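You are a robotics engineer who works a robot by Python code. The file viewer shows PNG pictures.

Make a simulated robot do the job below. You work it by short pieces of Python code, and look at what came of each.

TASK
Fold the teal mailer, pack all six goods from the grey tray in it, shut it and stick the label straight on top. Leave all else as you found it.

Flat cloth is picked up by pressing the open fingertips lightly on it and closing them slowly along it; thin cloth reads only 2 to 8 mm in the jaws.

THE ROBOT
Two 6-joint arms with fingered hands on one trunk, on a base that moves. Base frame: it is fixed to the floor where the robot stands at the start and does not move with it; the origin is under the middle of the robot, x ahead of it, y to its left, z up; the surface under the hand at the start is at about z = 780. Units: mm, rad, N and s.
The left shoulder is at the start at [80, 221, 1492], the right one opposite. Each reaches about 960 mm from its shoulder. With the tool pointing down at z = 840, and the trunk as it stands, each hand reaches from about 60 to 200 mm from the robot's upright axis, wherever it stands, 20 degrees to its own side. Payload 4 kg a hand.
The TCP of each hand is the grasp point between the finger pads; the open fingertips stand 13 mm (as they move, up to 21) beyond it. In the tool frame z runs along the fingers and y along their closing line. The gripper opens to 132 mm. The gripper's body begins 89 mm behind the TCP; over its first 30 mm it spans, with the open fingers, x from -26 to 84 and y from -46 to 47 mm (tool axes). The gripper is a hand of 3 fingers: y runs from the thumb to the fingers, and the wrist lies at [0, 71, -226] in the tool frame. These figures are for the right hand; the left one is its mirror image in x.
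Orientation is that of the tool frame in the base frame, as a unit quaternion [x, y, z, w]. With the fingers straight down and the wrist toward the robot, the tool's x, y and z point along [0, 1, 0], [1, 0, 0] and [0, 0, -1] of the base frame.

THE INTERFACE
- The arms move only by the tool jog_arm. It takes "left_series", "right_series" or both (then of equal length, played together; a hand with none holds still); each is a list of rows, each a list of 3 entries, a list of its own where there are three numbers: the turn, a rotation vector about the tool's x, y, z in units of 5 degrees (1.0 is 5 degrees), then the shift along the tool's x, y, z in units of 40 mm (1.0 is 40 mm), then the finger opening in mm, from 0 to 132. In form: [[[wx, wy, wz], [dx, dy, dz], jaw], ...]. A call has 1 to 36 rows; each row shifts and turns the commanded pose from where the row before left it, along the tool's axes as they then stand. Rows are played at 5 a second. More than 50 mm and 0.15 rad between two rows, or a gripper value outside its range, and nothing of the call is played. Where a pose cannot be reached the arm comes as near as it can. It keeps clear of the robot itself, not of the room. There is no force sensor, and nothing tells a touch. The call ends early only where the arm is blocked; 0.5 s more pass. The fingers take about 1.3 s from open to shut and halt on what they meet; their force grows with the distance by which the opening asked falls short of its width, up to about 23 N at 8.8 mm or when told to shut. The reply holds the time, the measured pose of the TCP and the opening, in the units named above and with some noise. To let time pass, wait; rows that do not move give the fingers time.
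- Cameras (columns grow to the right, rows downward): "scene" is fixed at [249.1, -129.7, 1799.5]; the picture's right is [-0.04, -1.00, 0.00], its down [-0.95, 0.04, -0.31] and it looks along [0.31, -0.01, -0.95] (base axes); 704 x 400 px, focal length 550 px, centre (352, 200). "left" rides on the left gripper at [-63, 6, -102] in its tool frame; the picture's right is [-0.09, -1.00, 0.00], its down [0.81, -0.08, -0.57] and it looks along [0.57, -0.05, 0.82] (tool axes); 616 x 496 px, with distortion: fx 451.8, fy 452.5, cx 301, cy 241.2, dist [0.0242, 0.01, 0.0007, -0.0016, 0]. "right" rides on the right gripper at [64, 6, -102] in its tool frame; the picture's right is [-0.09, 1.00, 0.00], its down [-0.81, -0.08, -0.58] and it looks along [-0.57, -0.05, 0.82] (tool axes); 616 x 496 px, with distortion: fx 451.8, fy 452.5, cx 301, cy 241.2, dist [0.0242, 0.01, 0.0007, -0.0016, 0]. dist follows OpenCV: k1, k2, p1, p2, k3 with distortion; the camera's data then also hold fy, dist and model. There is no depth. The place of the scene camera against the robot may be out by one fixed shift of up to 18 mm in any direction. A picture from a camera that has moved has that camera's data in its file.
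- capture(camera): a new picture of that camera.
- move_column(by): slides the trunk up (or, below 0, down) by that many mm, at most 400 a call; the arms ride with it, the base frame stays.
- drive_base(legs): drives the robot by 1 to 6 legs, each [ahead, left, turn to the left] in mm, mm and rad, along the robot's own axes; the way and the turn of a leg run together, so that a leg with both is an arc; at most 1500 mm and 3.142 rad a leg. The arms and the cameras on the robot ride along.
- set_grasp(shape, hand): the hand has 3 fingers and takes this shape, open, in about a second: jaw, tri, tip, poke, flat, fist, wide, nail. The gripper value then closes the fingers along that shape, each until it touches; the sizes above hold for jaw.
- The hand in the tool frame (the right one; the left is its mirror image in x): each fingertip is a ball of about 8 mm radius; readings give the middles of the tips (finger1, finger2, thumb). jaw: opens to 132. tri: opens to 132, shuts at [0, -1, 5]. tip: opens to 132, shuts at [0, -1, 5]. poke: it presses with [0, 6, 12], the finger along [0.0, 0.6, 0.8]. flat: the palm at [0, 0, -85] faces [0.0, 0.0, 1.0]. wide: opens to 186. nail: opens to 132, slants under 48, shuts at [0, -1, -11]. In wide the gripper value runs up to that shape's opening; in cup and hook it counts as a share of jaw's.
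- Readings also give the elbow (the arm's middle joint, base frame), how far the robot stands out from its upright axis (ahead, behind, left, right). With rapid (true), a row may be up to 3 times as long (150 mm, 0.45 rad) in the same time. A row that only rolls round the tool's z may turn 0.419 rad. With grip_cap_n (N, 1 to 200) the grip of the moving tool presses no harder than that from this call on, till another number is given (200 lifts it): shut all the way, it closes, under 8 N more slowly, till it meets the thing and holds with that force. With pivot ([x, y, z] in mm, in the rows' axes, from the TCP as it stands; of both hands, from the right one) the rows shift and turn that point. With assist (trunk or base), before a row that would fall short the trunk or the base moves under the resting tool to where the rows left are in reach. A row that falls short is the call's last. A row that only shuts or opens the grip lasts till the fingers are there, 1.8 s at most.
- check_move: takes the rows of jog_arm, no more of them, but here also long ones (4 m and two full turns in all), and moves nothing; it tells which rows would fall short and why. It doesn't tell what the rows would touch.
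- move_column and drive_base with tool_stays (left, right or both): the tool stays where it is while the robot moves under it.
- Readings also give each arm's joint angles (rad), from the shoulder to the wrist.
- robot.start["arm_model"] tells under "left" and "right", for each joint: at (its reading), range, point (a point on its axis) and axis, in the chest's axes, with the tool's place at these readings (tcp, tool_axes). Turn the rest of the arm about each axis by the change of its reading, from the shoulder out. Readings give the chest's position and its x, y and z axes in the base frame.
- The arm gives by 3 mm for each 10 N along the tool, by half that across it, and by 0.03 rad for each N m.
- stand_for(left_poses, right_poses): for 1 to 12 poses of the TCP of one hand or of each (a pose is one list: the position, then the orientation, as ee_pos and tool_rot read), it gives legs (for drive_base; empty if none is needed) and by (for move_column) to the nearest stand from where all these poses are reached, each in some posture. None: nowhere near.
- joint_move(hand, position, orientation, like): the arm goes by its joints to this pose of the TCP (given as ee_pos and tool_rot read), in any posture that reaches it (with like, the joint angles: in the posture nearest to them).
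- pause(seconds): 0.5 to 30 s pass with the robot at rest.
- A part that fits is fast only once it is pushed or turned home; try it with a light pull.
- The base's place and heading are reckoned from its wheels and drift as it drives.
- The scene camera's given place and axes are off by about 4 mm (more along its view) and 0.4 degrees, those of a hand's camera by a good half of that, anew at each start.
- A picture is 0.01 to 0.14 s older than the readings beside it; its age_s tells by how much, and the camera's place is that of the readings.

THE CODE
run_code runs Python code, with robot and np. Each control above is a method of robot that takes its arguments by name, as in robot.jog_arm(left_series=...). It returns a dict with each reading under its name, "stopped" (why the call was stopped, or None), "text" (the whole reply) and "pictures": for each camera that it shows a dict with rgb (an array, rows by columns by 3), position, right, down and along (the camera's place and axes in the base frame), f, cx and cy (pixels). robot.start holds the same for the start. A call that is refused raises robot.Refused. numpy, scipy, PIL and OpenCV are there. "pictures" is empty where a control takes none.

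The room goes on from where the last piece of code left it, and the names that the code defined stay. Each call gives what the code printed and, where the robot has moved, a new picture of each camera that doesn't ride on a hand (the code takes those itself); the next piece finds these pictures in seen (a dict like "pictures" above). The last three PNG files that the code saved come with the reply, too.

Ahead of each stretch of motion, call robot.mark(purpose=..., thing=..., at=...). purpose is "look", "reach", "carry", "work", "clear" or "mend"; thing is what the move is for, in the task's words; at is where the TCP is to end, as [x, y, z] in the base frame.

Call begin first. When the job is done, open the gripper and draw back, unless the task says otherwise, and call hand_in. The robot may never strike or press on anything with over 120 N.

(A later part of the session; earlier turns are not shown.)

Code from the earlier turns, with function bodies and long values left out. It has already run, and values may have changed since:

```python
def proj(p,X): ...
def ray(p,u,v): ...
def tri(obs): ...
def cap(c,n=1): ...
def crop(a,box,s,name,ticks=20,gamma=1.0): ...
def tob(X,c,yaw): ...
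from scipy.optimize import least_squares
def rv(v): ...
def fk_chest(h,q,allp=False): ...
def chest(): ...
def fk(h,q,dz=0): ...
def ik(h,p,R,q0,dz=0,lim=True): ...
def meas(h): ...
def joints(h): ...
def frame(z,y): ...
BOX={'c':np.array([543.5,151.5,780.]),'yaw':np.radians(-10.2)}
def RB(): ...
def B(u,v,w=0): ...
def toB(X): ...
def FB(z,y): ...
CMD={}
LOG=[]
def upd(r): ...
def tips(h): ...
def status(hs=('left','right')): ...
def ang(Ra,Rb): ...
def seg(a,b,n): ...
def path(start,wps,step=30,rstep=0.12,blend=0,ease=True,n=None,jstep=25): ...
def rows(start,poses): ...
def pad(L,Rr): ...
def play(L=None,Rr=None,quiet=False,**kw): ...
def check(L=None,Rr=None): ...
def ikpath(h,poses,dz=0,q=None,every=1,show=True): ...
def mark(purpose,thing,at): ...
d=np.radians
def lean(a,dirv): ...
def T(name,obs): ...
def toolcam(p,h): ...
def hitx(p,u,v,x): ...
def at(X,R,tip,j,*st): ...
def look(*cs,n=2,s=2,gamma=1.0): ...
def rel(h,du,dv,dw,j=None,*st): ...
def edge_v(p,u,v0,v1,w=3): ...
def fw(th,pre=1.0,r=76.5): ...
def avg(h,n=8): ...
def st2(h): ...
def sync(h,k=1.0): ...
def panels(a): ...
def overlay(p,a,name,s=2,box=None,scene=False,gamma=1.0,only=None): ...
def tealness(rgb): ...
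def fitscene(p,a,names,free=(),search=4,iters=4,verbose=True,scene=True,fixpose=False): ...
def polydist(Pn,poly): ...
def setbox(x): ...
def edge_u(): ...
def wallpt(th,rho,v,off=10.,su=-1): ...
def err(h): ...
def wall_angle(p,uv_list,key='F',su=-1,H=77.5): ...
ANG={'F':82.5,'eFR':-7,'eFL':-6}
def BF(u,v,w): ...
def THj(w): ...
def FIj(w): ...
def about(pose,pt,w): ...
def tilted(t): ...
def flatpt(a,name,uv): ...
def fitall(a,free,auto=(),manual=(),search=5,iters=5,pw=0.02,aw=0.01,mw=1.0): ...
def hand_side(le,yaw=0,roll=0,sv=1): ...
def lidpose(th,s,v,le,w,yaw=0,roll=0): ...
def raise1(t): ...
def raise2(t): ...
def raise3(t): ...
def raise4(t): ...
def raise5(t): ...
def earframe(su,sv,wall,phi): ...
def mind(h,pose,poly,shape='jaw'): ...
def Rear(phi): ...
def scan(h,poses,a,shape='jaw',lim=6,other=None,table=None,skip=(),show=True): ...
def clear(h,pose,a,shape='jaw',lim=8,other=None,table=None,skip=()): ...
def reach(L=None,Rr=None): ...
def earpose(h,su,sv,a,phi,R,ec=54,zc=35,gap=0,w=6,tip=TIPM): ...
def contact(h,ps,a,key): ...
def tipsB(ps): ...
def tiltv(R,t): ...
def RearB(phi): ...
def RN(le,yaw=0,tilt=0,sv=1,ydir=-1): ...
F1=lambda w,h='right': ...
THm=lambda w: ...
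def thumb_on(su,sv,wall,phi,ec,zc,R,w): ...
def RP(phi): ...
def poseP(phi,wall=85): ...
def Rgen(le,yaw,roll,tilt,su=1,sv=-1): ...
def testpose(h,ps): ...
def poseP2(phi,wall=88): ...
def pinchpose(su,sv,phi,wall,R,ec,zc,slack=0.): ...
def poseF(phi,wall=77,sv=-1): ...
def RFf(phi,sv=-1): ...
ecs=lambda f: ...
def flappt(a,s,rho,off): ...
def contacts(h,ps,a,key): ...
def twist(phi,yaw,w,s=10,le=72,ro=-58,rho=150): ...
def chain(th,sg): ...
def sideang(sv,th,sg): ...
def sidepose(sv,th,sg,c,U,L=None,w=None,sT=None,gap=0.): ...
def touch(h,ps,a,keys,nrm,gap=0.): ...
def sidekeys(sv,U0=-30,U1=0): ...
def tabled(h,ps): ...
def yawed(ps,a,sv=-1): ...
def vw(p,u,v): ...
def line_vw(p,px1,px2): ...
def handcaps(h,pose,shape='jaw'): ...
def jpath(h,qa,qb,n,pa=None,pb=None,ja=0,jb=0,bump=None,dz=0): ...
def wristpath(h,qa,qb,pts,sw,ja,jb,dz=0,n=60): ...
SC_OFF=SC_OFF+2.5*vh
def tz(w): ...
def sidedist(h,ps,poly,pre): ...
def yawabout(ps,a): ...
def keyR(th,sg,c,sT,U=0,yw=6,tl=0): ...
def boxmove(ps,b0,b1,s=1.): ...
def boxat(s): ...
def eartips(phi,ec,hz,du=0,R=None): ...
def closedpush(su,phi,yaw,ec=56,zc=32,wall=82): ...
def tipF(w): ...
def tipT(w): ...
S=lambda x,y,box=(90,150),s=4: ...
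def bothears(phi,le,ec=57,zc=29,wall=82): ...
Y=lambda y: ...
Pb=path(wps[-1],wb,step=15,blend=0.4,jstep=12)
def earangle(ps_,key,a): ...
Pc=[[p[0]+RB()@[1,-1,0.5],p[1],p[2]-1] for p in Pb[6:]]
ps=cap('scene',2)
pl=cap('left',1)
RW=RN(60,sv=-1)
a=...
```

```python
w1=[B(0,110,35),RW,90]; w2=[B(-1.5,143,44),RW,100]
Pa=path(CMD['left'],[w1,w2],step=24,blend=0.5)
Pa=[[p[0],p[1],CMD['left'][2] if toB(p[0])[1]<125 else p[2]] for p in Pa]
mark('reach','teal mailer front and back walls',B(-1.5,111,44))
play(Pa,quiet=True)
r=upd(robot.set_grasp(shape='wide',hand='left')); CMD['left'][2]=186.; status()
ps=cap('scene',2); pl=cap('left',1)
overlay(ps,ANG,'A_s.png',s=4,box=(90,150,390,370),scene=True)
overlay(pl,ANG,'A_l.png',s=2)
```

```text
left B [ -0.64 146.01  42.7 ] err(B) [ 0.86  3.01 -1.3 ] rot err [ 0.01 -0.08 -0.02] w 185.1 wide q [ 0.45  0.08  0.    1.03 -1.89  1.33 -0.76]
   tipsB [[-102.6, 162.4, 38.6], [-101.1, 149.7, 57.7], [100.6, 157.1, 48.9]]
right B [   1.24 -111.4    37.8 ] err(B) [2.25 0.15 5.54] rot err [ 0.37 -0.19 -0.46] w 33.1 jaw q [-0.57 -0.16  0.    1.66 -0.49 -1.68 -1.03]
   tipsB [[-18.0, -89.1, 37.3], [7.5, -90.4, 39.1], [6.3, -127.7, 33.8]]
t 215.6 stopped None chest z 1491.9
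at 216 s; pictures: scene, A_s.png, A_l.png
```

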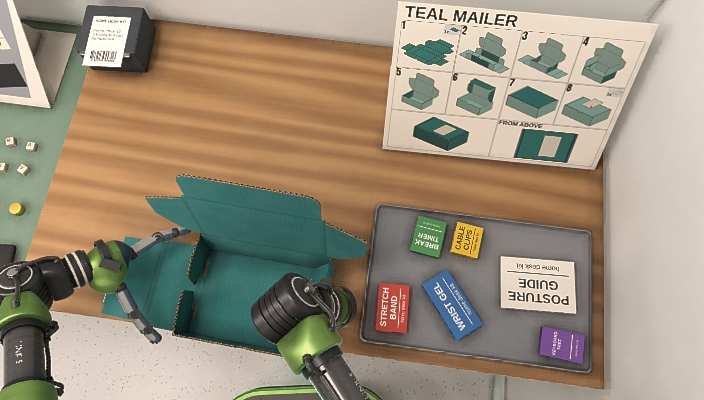

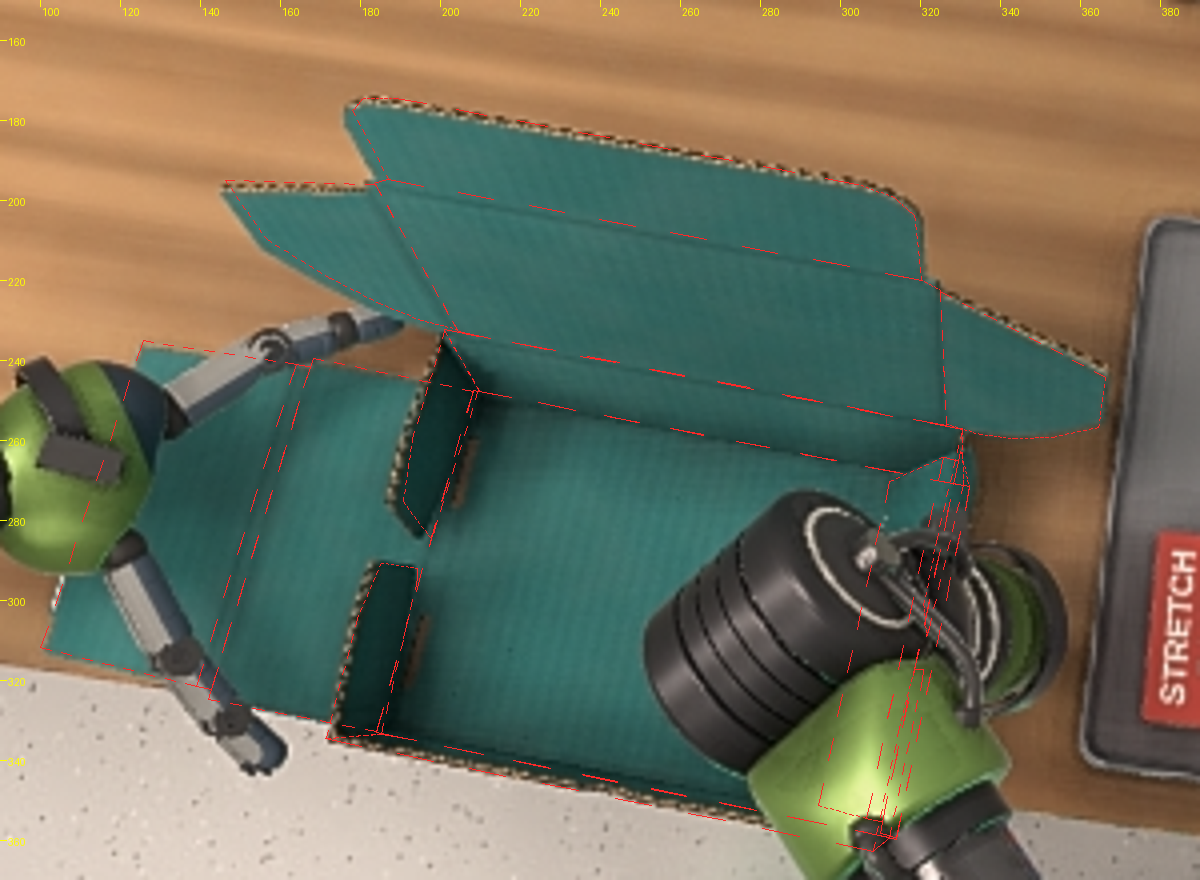

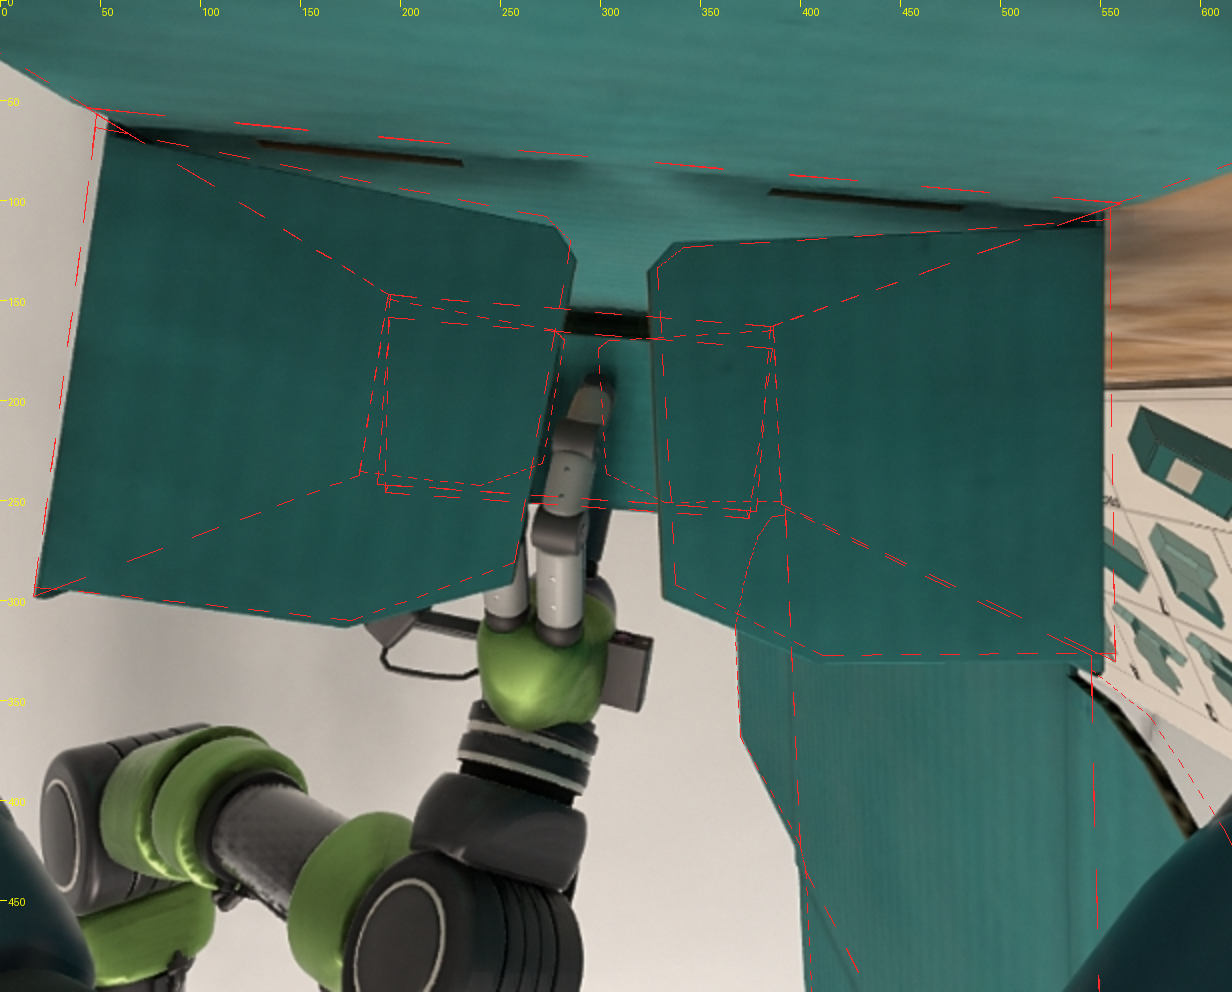

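```python
ANG.update(eFL=89,eBL=88)
for tl in (-4,4):
    p=keyR(90,180,51,28,U=0,yw=0,tl=tl); print(tl,toB(p[0]+p[1]@[0,71,-226])); ikpath('right',[p])
k1=keyR(90,136,46,36,U=0,yw=0,tl=-4); print(toB(k1[0]),k1[2],tipsB(k1), toB(CMD['right'][0]))
```

```text
-4 [-15.76 -45.35 259.95]
right ik err max 0.0 at 0 min [-0.62 -0.04  0.    1.49 -0.51 -1.94 -0.76] max [-0.62 -0.04  0.    1.49 -0.51 -1.94 -0.76] end [-0.62 -0.04  0.    1.49 -0.51 -1.94 -0.76]
4 [ 15.76 -45.35 259.95]
right ik err max 0.0 at 0 min [-0.56  0.02  0.    1.43 -0.46 -1.98 -0.87] max [-0.56  0.02  0.    1.43 -0.46 -1.98 -0.87] end [-0.56  0.02  0.    1.43 -0.46 -1.98 -0.87]
[  -0.   -103.59   51.89] 41.31412617144188 [[-12.0, -75.0, 56.0], [12.0, -75.0, 57.0], [1.0, -130.0, 38.0]] [  -1.01 -111.55   32.26]
at 216 s; pictures: none, as the robot has not moved
```

```python
k1=keyR(90,136,46,36,U=0,yw=0,tl=-3)
PL=path(CMD['left'],[[B(-1.5,108,44.5),RW,186]],step=16)
r0=[B(-1,-108,42),CMD['right'][1],36]
PR=[CMD['right']]*2+path(CMD['right'],[r0,k1],step=8,rstep=0.07,jstep=10,blend=0.5)
print(len(PL),len(PR),reach(PL,PR))
mark('work','teal mailer right inner wall',k1[0])
play(PL,PR)
mark('work','teal mailer front and back walls',CMD['left'][0])
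play([[CMD['left'][0],CMD['left'][1],156.]],grip_cap_n=7)
r=upd(robot.pause(seconds=0.8)); status()
ps=cap('scene',2); pl=cap('left',1)
a=dict(ANG,F=90,B=90,**sideang(-1,90,136))
overlay(ps,a,'A_s.png',s=4,box=(90,150,390,370),scene=True)
overlay(pl,a,'A_l.png',s=2)
```

```text
4 10 True
left B [ -2.23 109.23  44.4 ] err(B) [-0.73  1.23 -0.1 ] rot err [-0.    0.06 -0.1 ] w 185.9 wide q [ 0.37  0.01  0.    1.12 -1.87  1.27 -0.72]
   tipsB [[-103.5, 127.3, 40.5], [-105.6, 114.5, 61.1], [101.1, 122.3, 52.0]]
right B [   0.18 -104.36   51.8 ] err(B) [ 0.18 -0.77 -0.09] rot err [-0.08 -0.26  0.08] w 37.2 jaw q [-0.49 -0.18  0.    1.73 -0.32 -1.74 -0.86]
   tipsB [[-12.5, -78.0, 55.7], [11.7, -81.4, 56.6], [0.7, -124.0, 42.8]]
t 219.1 stopped None chest z 1491.1
left B [ -1.89 109.52  44.6 ] err(B) [-0.39  1.52  0.1 ] rot err [-0.01 -0.11  0.1 ] w 177.3 wide q [ 0.37  0.01  0.    1.12 -1.87  1.26 -0.72]
   tipsB [[-95.6, 121.5, 37.3], [-96.7, 109.8, 58.4], [94.8, 118.5, 49.4]]
t 220.4 stopped None chest z 1491.1
left B [ -2.06 109.79  44.7 ] err(B) [-0.56  1.79  0.2 ] rot err [ 0.03 -0.22  0.06] w 165.1 wide q [ 0.37  0.01  0.    1.12 -1.87  1.27 -0.72]
   tipsB [[-92.2, 120.2, 36.1], [-93.7, 108.9, 58.3], [90.3, 116.8, 49.2]]
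right B [   0.44 -104.6    52.1 ] err(B) [ 0.44 -1.01  0.21] rot err [-0.08 -0.26  0.08] w 37.8 jaw q [-0.49 -0.18  0.    1.73 -0.32 -1.74 -0.86]
   tipsB [[-12.2, -78.3, 56.0], [12.4, -81.6, 56.1], [1.3, -126.1, 43.9]]
t 221.2 stopped None chest z 1491.1
at 221 s; pictures: scene, A_s.png, A_l.png
```

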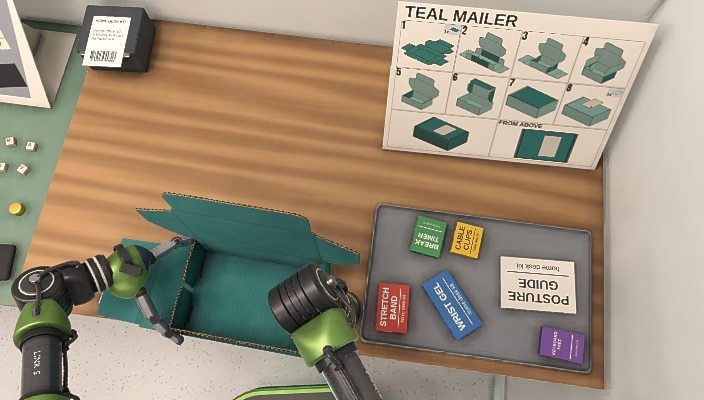

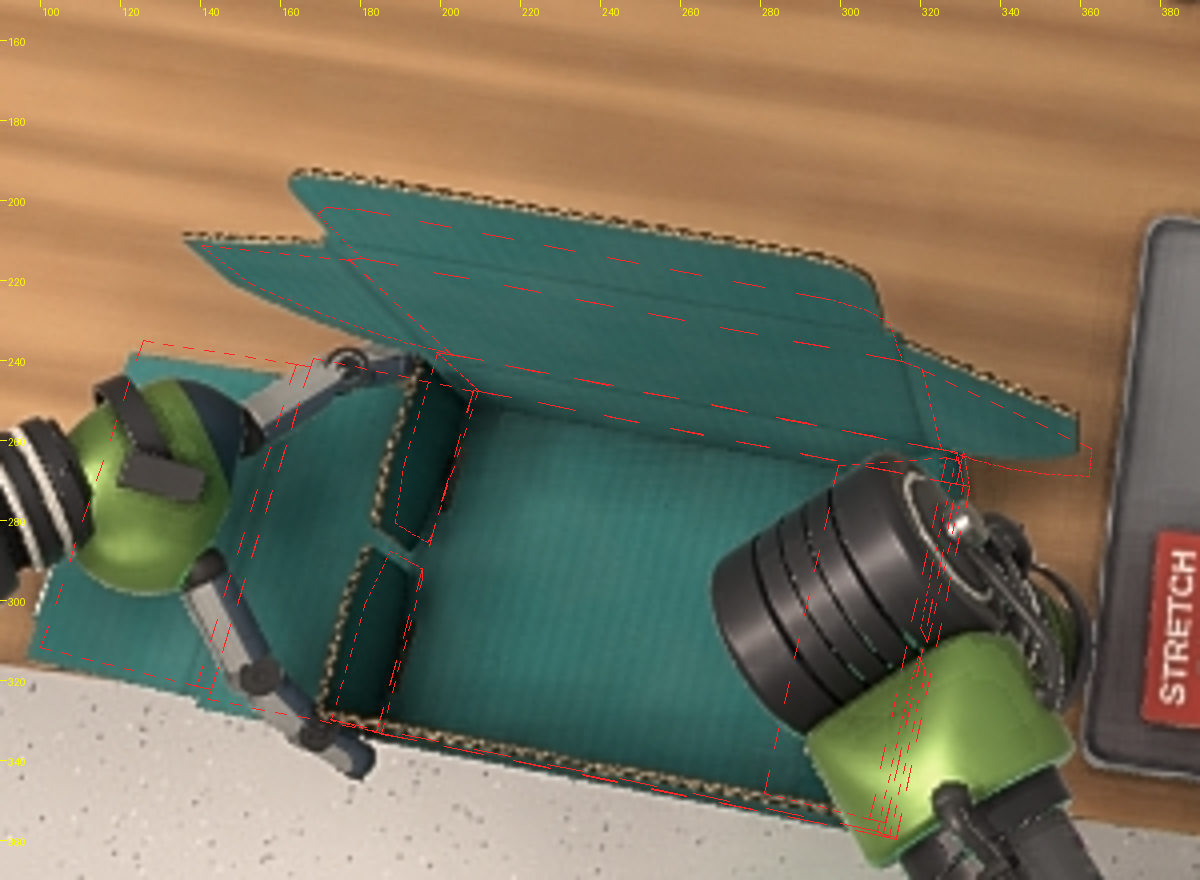

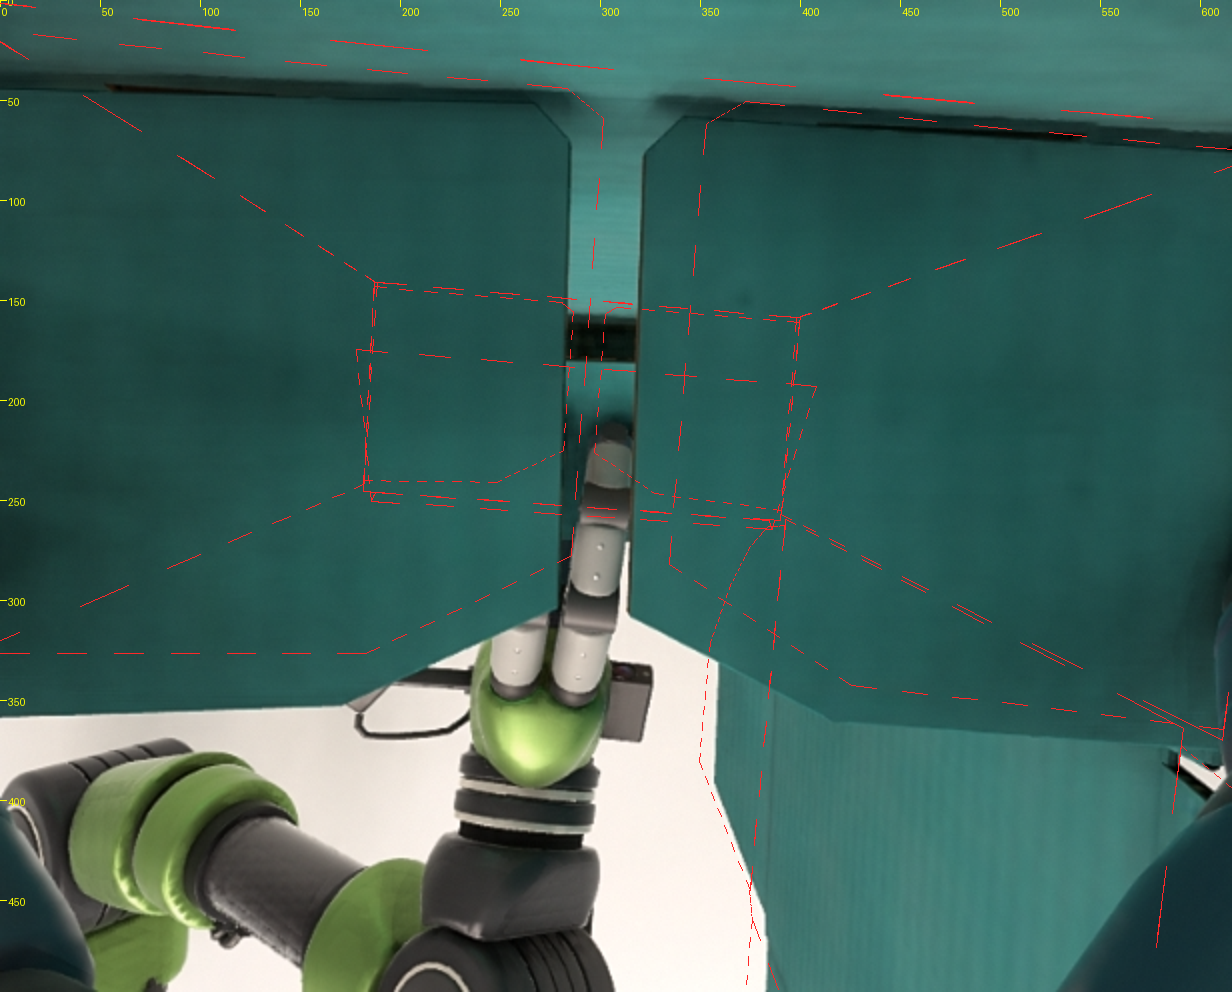

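```python
def fit6(a,free,man,pw=0.02):
    a=dict(a); x0=np.r_[BOX['c'][:2]-[0,0.6],np.degrees(BOX['yaw']),0,0,0,[a.get(k,0.) for k in free]]
    def f(y):
        aa=dict(a); aa.update(zip(free,y[6:])); R=rv([0,0,d(y[2])])@rv([d(y[4]),0,0])@rv([0,d(y[5]),0]); c=np.r_[y[0],y[1],780+y[3]]
        out=[(proj(p,R@flatpt(aa,n,uv)+c+(SC_OFF if sc else [0,0.6,0]))-px)*(1 if sc else 0.3) for p,sc,n,uv,px in man]
        return np.concatenate(out+[pw*(y-x0)[:3],[0.1*y[3],0.1*y[4],1.0*y[5]],0.01*(y-x0)[6:]])
    s=least_squares(f,x0,loss='soft_l1',f_scale=0.7); y=s.x
    print('pose',np.round(y[:3],1),'dz,roll,pitch',np.round(y[3:6],1),dict(zip(free,np.round(y[6:],1))),'res',np.round(s.fun[:2*len(man)],1))
    return y
man=[(ps,True,'iL',(73.5,281),S(128,355)),(ps,True,'iL',(-73.5,281),S(27,657)),(ps,True,'sL',(-81,199),S(197,705)),(ps,True,'lid',(305,110),S(325,238)),(ps,True,'dL',(281,177.5),S(183,236)),
 (ps,True,'dR',(281,-177.5),S(1079,415)),(ps,True,'lid',(305,-110),S(888,330)),(ps,True,'eFL',(-138,191.5),S(367,549)),(ps,True,'eBL',(138,191.5),S(375,525)),(ps,True,'F',(-156.5,117),S(320,715)),(ps,True,'eBL',(155,117),S(415,362)),
 (pl,False,'eFL',(-138,191.5),(278,304)),(pl,False,'eBL',(138,191.5),(314,305)),(pl,False,'eFL',(-85.5,191.5),(285,70)),(pl,False,'eBL',(85.5,191.5),(322,77)),(pl,False,'dR',(225,-177.5),(357,392)),(pl,False,'eBL',(152,167),(416,360)),(pl,False,'eFL',(-152,167),(172,352))]
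y=fit6(dict(ANG,F=90,B=88),['F','B','eFL','eBL','dR','lid'],man)
pr=cap('right',1); overlay(pr,dict(ANG,F=90,B=88,**sideang(-1,90,136)),'A_r.png',s=2)
```

```text
pose [392.5  31.8 -12.3] dz,roll,pitch [10.  -1.4  0.8] {'F': np.float64(91.9), 'B': np.float64(91.7), 'eFL': np.float64(86.1), 'eBL': np.float64(87.1), 'dR': np.float64(11.5), 'lid': np.float64(-4.7)} res [  0.3  -0.7   0.7   1.1   0.1   1.1  -0.2  -0.1  -1.6  -0.9  -1.8   0.    3.    0.5   0.7   0.1   0.7   1.2  -0.6   0.5   0.8  -1.    0.1  -0.4   0.5  -0.   -0.3  -0.3   4.5  -0.3   0.8 -15.7  -1.3
   3.1  -0.1   2.1]
at 221 s; pictures: A_r.png
```

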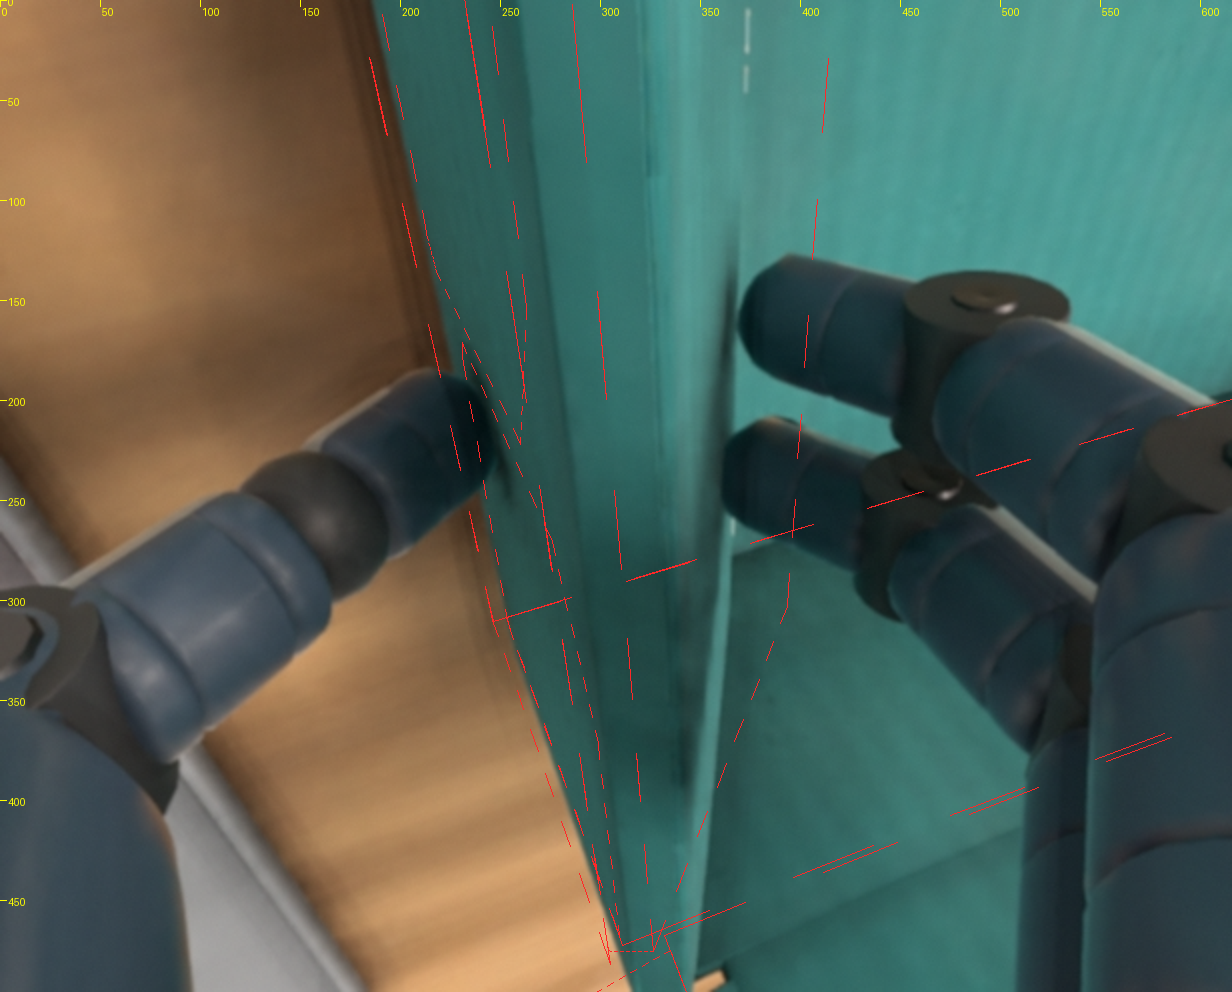

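```python
setbox([392.5,31.8,-12.3]); ANG.update(F=91,B=91,eFL=87,eBL=87)
ks=[keyR(90,152,46,33,U=0,yw=0,tl=-3),keyR(90,166,49,30,U=0,yw=0,tl=-3),keyR(90,180,51,28,U=0,yw=0,tl=-3)]
for k in ks: print(toB(k[0]),round(k[2],1))
print(toB(CMD['right'][0]))
ks[2][0]=ks[2][0]+RB()@[0,0.5,0]
PR=path(CMD['right'],[[ks[0][0],ks[0][1],31],[ks[1][0],ks[1][1],17],[ks[2][0],ks[2][1],5]],n=13,step=3,rstep=0.05,jstep=5)
J=[p[2] for p in PR]; J=J[2:]+[J[-1]]*2
PR=[[p[0],p[1],j] for p,j in zip(PR,J)]
PL=path(CMD['left'],[rel('left',0,0,-7)],n=5)
print([np.round(np.r_[toB(p[0]),p[2]],1).tolist() for p in PR]); print(reach(PL,PR))
mark('work','teal mailer right inner wall',PR[-1][0])
r=play(PL,PR)
print([l for l in r['text'].split('\n') if 'click' in l.lower()])
ps=cap('scene',2); pl=cap('left',1); pr=cap('right',1)
a=dict(ANG,**sideang(-1,90,180))
overlay(ps,a,'A_s.png',s=4,box=(90,150,390,370),scene=True)
overlay(pl,a,'A_l.png',s=2); overlay(pr,a,'A_r.png',s=2)
```

```text
[  -0.   -107.41   45.2 ] 31.0
[  -0.   -111.19   38.8 ] 21.1
[   0.   -116.35   34.5 ] 9.3
[  -0.56 -106.78   51.89]
[[-0.5, -106.8, 51.6, 37.0], [-0.5, -106.9, 50.6, 33.6], [-0.3, -107.0, 49.1, 29.8], [-0.1, -107.2, 46.9, 25.7], [0.0, -107.7, 44.6, 21.6], [-0.0, -108.8, 42.8, 17.5], [-0.0, -110.0, 40.9, 13.4], [-0.0, -111.1, 39.0, 9.7], [-0.0, -112.6, 37.5, 7.1], [0.0, -114.0, 36.2, 5.5], [0.0, -115.0, 35.3, 5.0], [0.0, -115.6, 34.7, 5.0], [0.0, -115.8, 34.5, 5.0]]
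True
left B [  2.3  107.76  37.  ] err(B) [ 0.14  2.97 -0.5 ] rot err [ 0.01 -0.08 -0.02] w 165.4 wide q [ 0.37  0.03  0.    1.07 -1.86  1.26 -0.75]
   tipsB [[-84.4, 119.2, 28.9], [-87.4, 107.6, 50.1], [94.0, 112.6, 40.2]]
right B [  -0.39 -114.61   39.6 ] err(B) [-0.39  1.24  5.1 ] rot err [ 0.48 -0.41  0.14] w 16.2 jaw q [-0.63 -0.05  0.    1.52 -0.52 -1.94 -0.78]
   tipsB [[-12.6, -104.3, 37.3], [11.8, -104.8, 38.2], [0.4, -126.0, 38.1]]
t 224.0 stopped None chest z 1493.4
[]
at 224 s; pictures: scene, A_s.png, A_l.png, A_r.png
```

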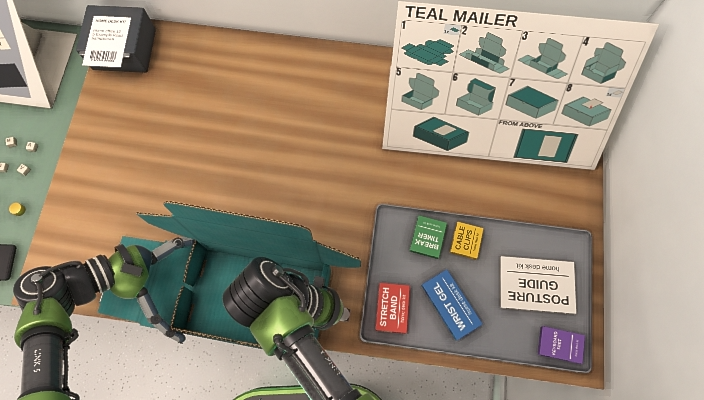

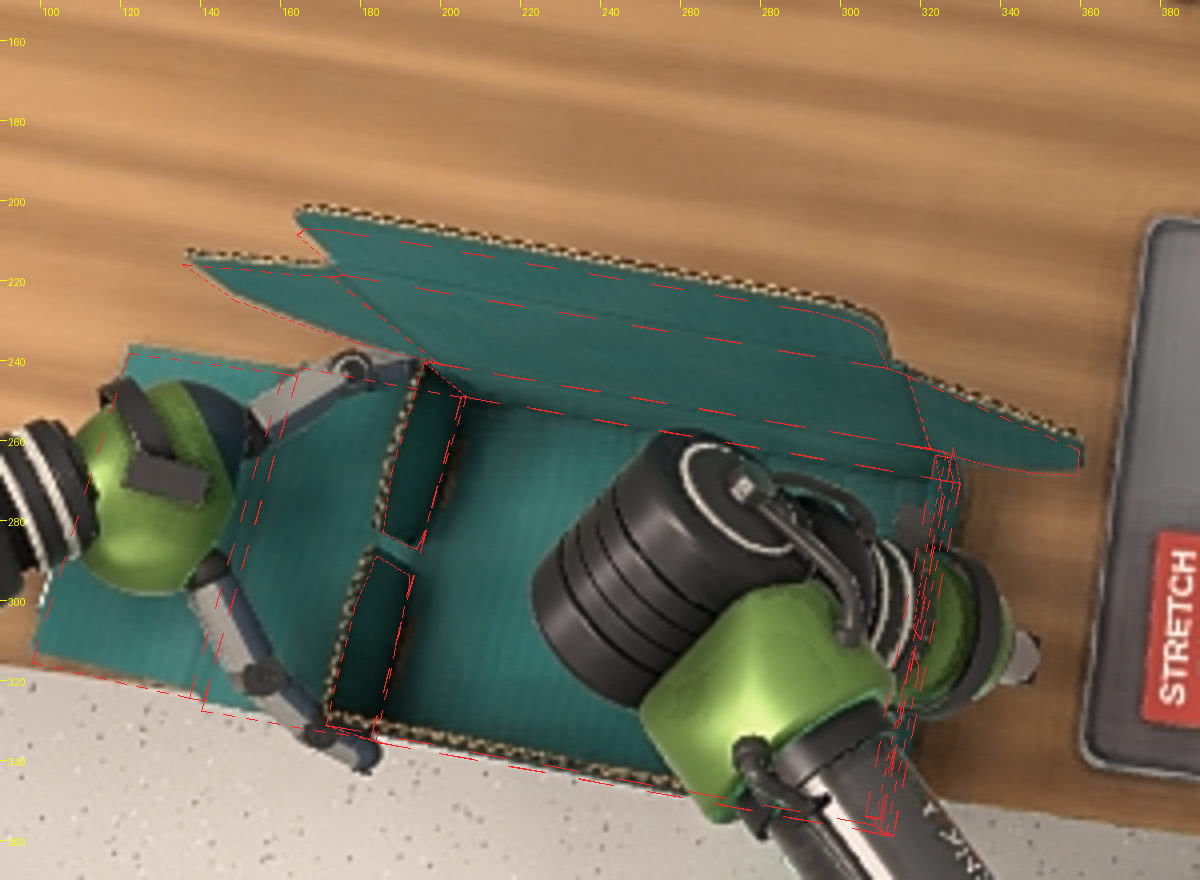

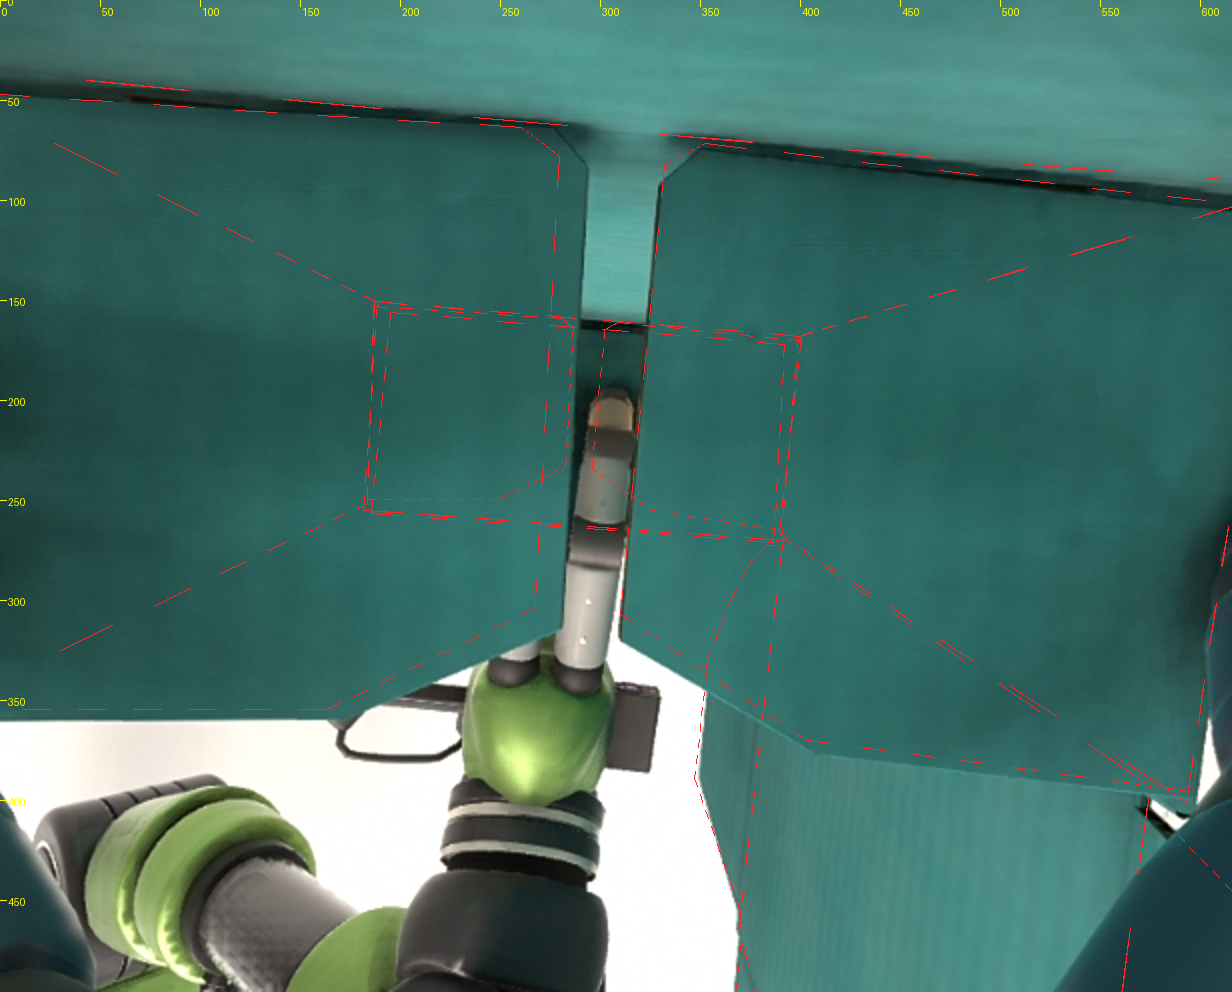

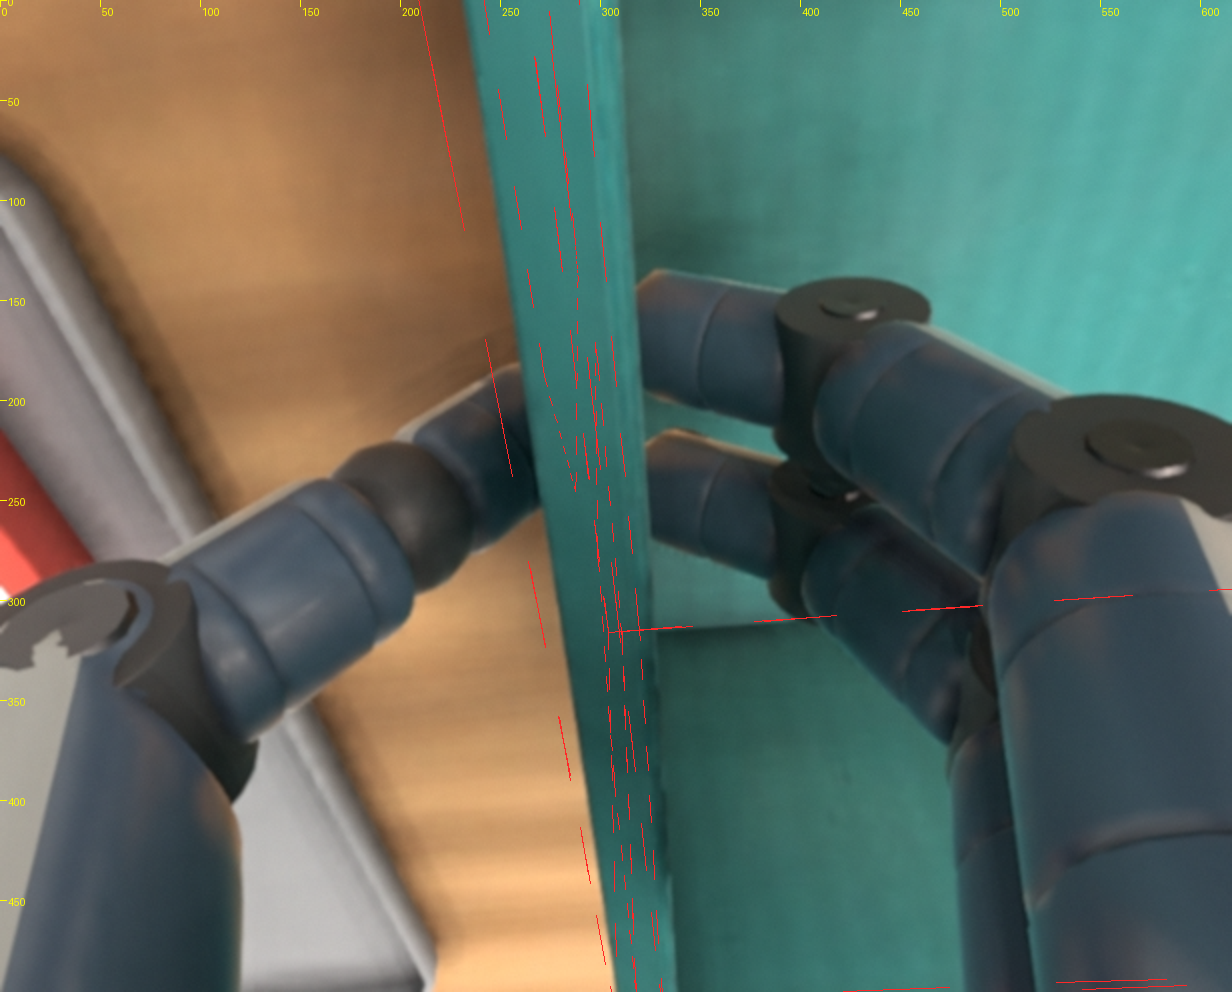

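```python
print(LOG[-1])
mark('work','teal mailer right inner wall',rel('right',0,0,-3)[0])
r=play(None,[rel('right',0,0,-1.5,0),rel('right',0,0,-3,0),rel('right',0,0,-3,0)])
pl=cap('left',1); pr=cap('right',1)
crop(pl,(250,130,370,280),6,'A_l.png',ticks=10); overlay(pr,a,'A_r.png',s=2)
```

```text
t: 224.0
left_ee_pos: [417.7, 137.2, 817.0]
left_tool_rot: [-0.536, 0.68, -0.31, -0.392]
left_width: 165.4
left_shape: wide
left_fingertips: [[-11.8, 86.9, -4.4], [12.4, 89.7, -4.9], [-0.7, -91.6, -7.3]]
left_joint angles: [0.372, 0.028, 0.0, 1.075, -1.861, 1.258, -0.749]
left_elbow: [125.0, 236.9, 1117.9]
right_ee_pos: [367.7, -79.5, 819.6]
right_tool_rot: [0.106, 0.994, 0.001, 0.03]
right_width: 16.2
right_shape: jaw
right_fingertips: [[12.3, 10.3, 1.7], [-12.1, 9.8, 2.2], [-0.7, -11.4, 1.4]]
right_joint angles: [-0.628, -0.047, 0.0, 1.522, -0.515, -1.944, -0.784]
right_elbow: [96.6, -208.2, 1116.9]
left joints allow a turn about the tool's z of: [0.873, -1.745]
right joints allow a turn about the tool's z of: [0.175, -2.094]
trunk travel left (down, up): [-744.0, 96.0]
robot x, y, heading: [2.0, -1.7, -0.002]
stands out: [521.0, 290.0, 402.0, 319.0]
chest position: [0.0, 0.5, 1493.4]
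chest axes: [[1.0, 0.0001, -0.0004], [-0.0001, 1.0, -0.0011], [0.0004, 0.0011, 1.0]]
right B [  -0.18 -115.59   37.7 ] err(B) [-0.18  0.26  6.2 ] rot err [ 0.39 -0.65  0.14] w 16.6 jaw q [-0.63 -0.05  0.    1.52 -0.52 -1.94 -0.78]
   tipsB [[-12.4, -105.3, 35.3], [12.0, -105.8, 36.3], [0.0, -126.0, 36.6]]
t 224.7 stopped None chest z 1493.4
at 225 s; pictures: scene, A_l.png, A_r.png
```

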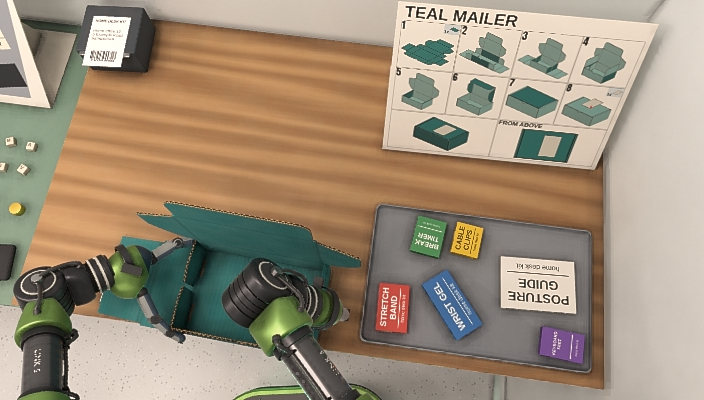

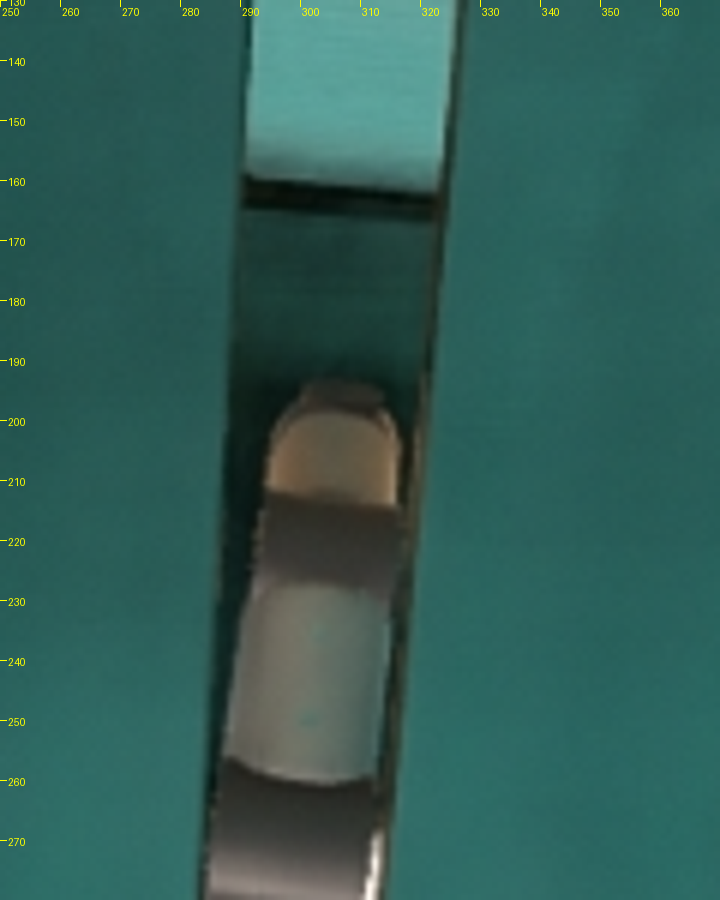

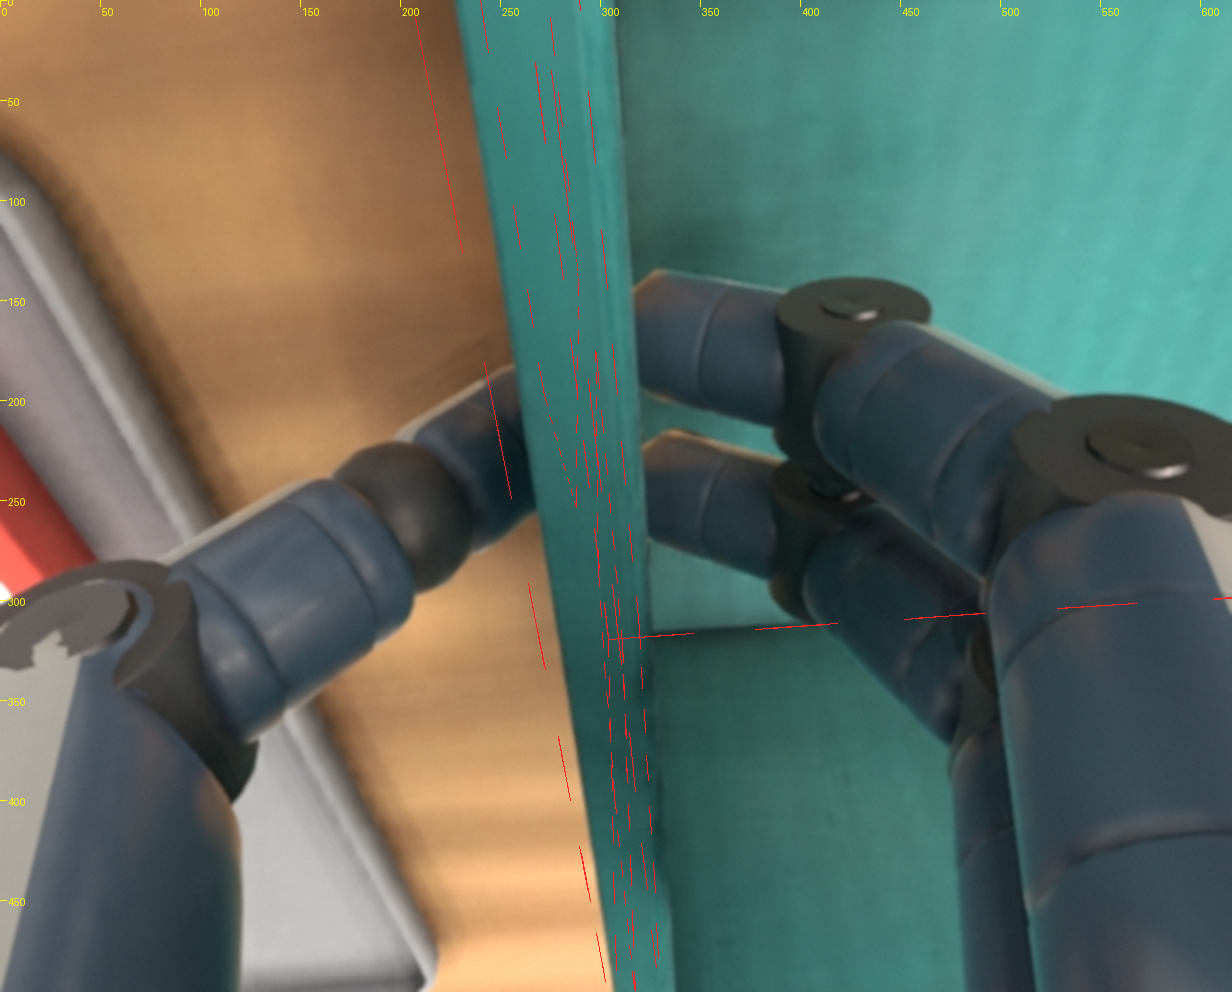

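```python
mark('clear','teal mailer right inner wall',CMD['right'][0])
r=play(None,[rel('right',0,0,0,24),rel('right',0,0,2,36),rel('right',0,0,4,36)])
ps=cap('scene',2); pl=cap('left',1); pr=cap('right',1)
crop(pl,(250,130,370,280),6,'A_l.png',ticks=10); overlay(pr,a,'A_r.png',s=2)
```

```text
right B [  -0.42 -117.79   36.4 ] err(B) [-0.42 -1.94  0.9 ] rot err [ 0.24 -0.32  0.13] w 40.3 jaw q [-0.63 -0.05  0.    1.52 -0.52 -1.94 -0.78]
   tipsB [[-12.2, -85.6, 30.7], [11.4, -88.7, 31.0], [-0.3, -144.7, 32.5]]
t 226.4 stopped None chest z 1492.2
at 227 s; pictures: scene, A_l.png, A_r.png
```

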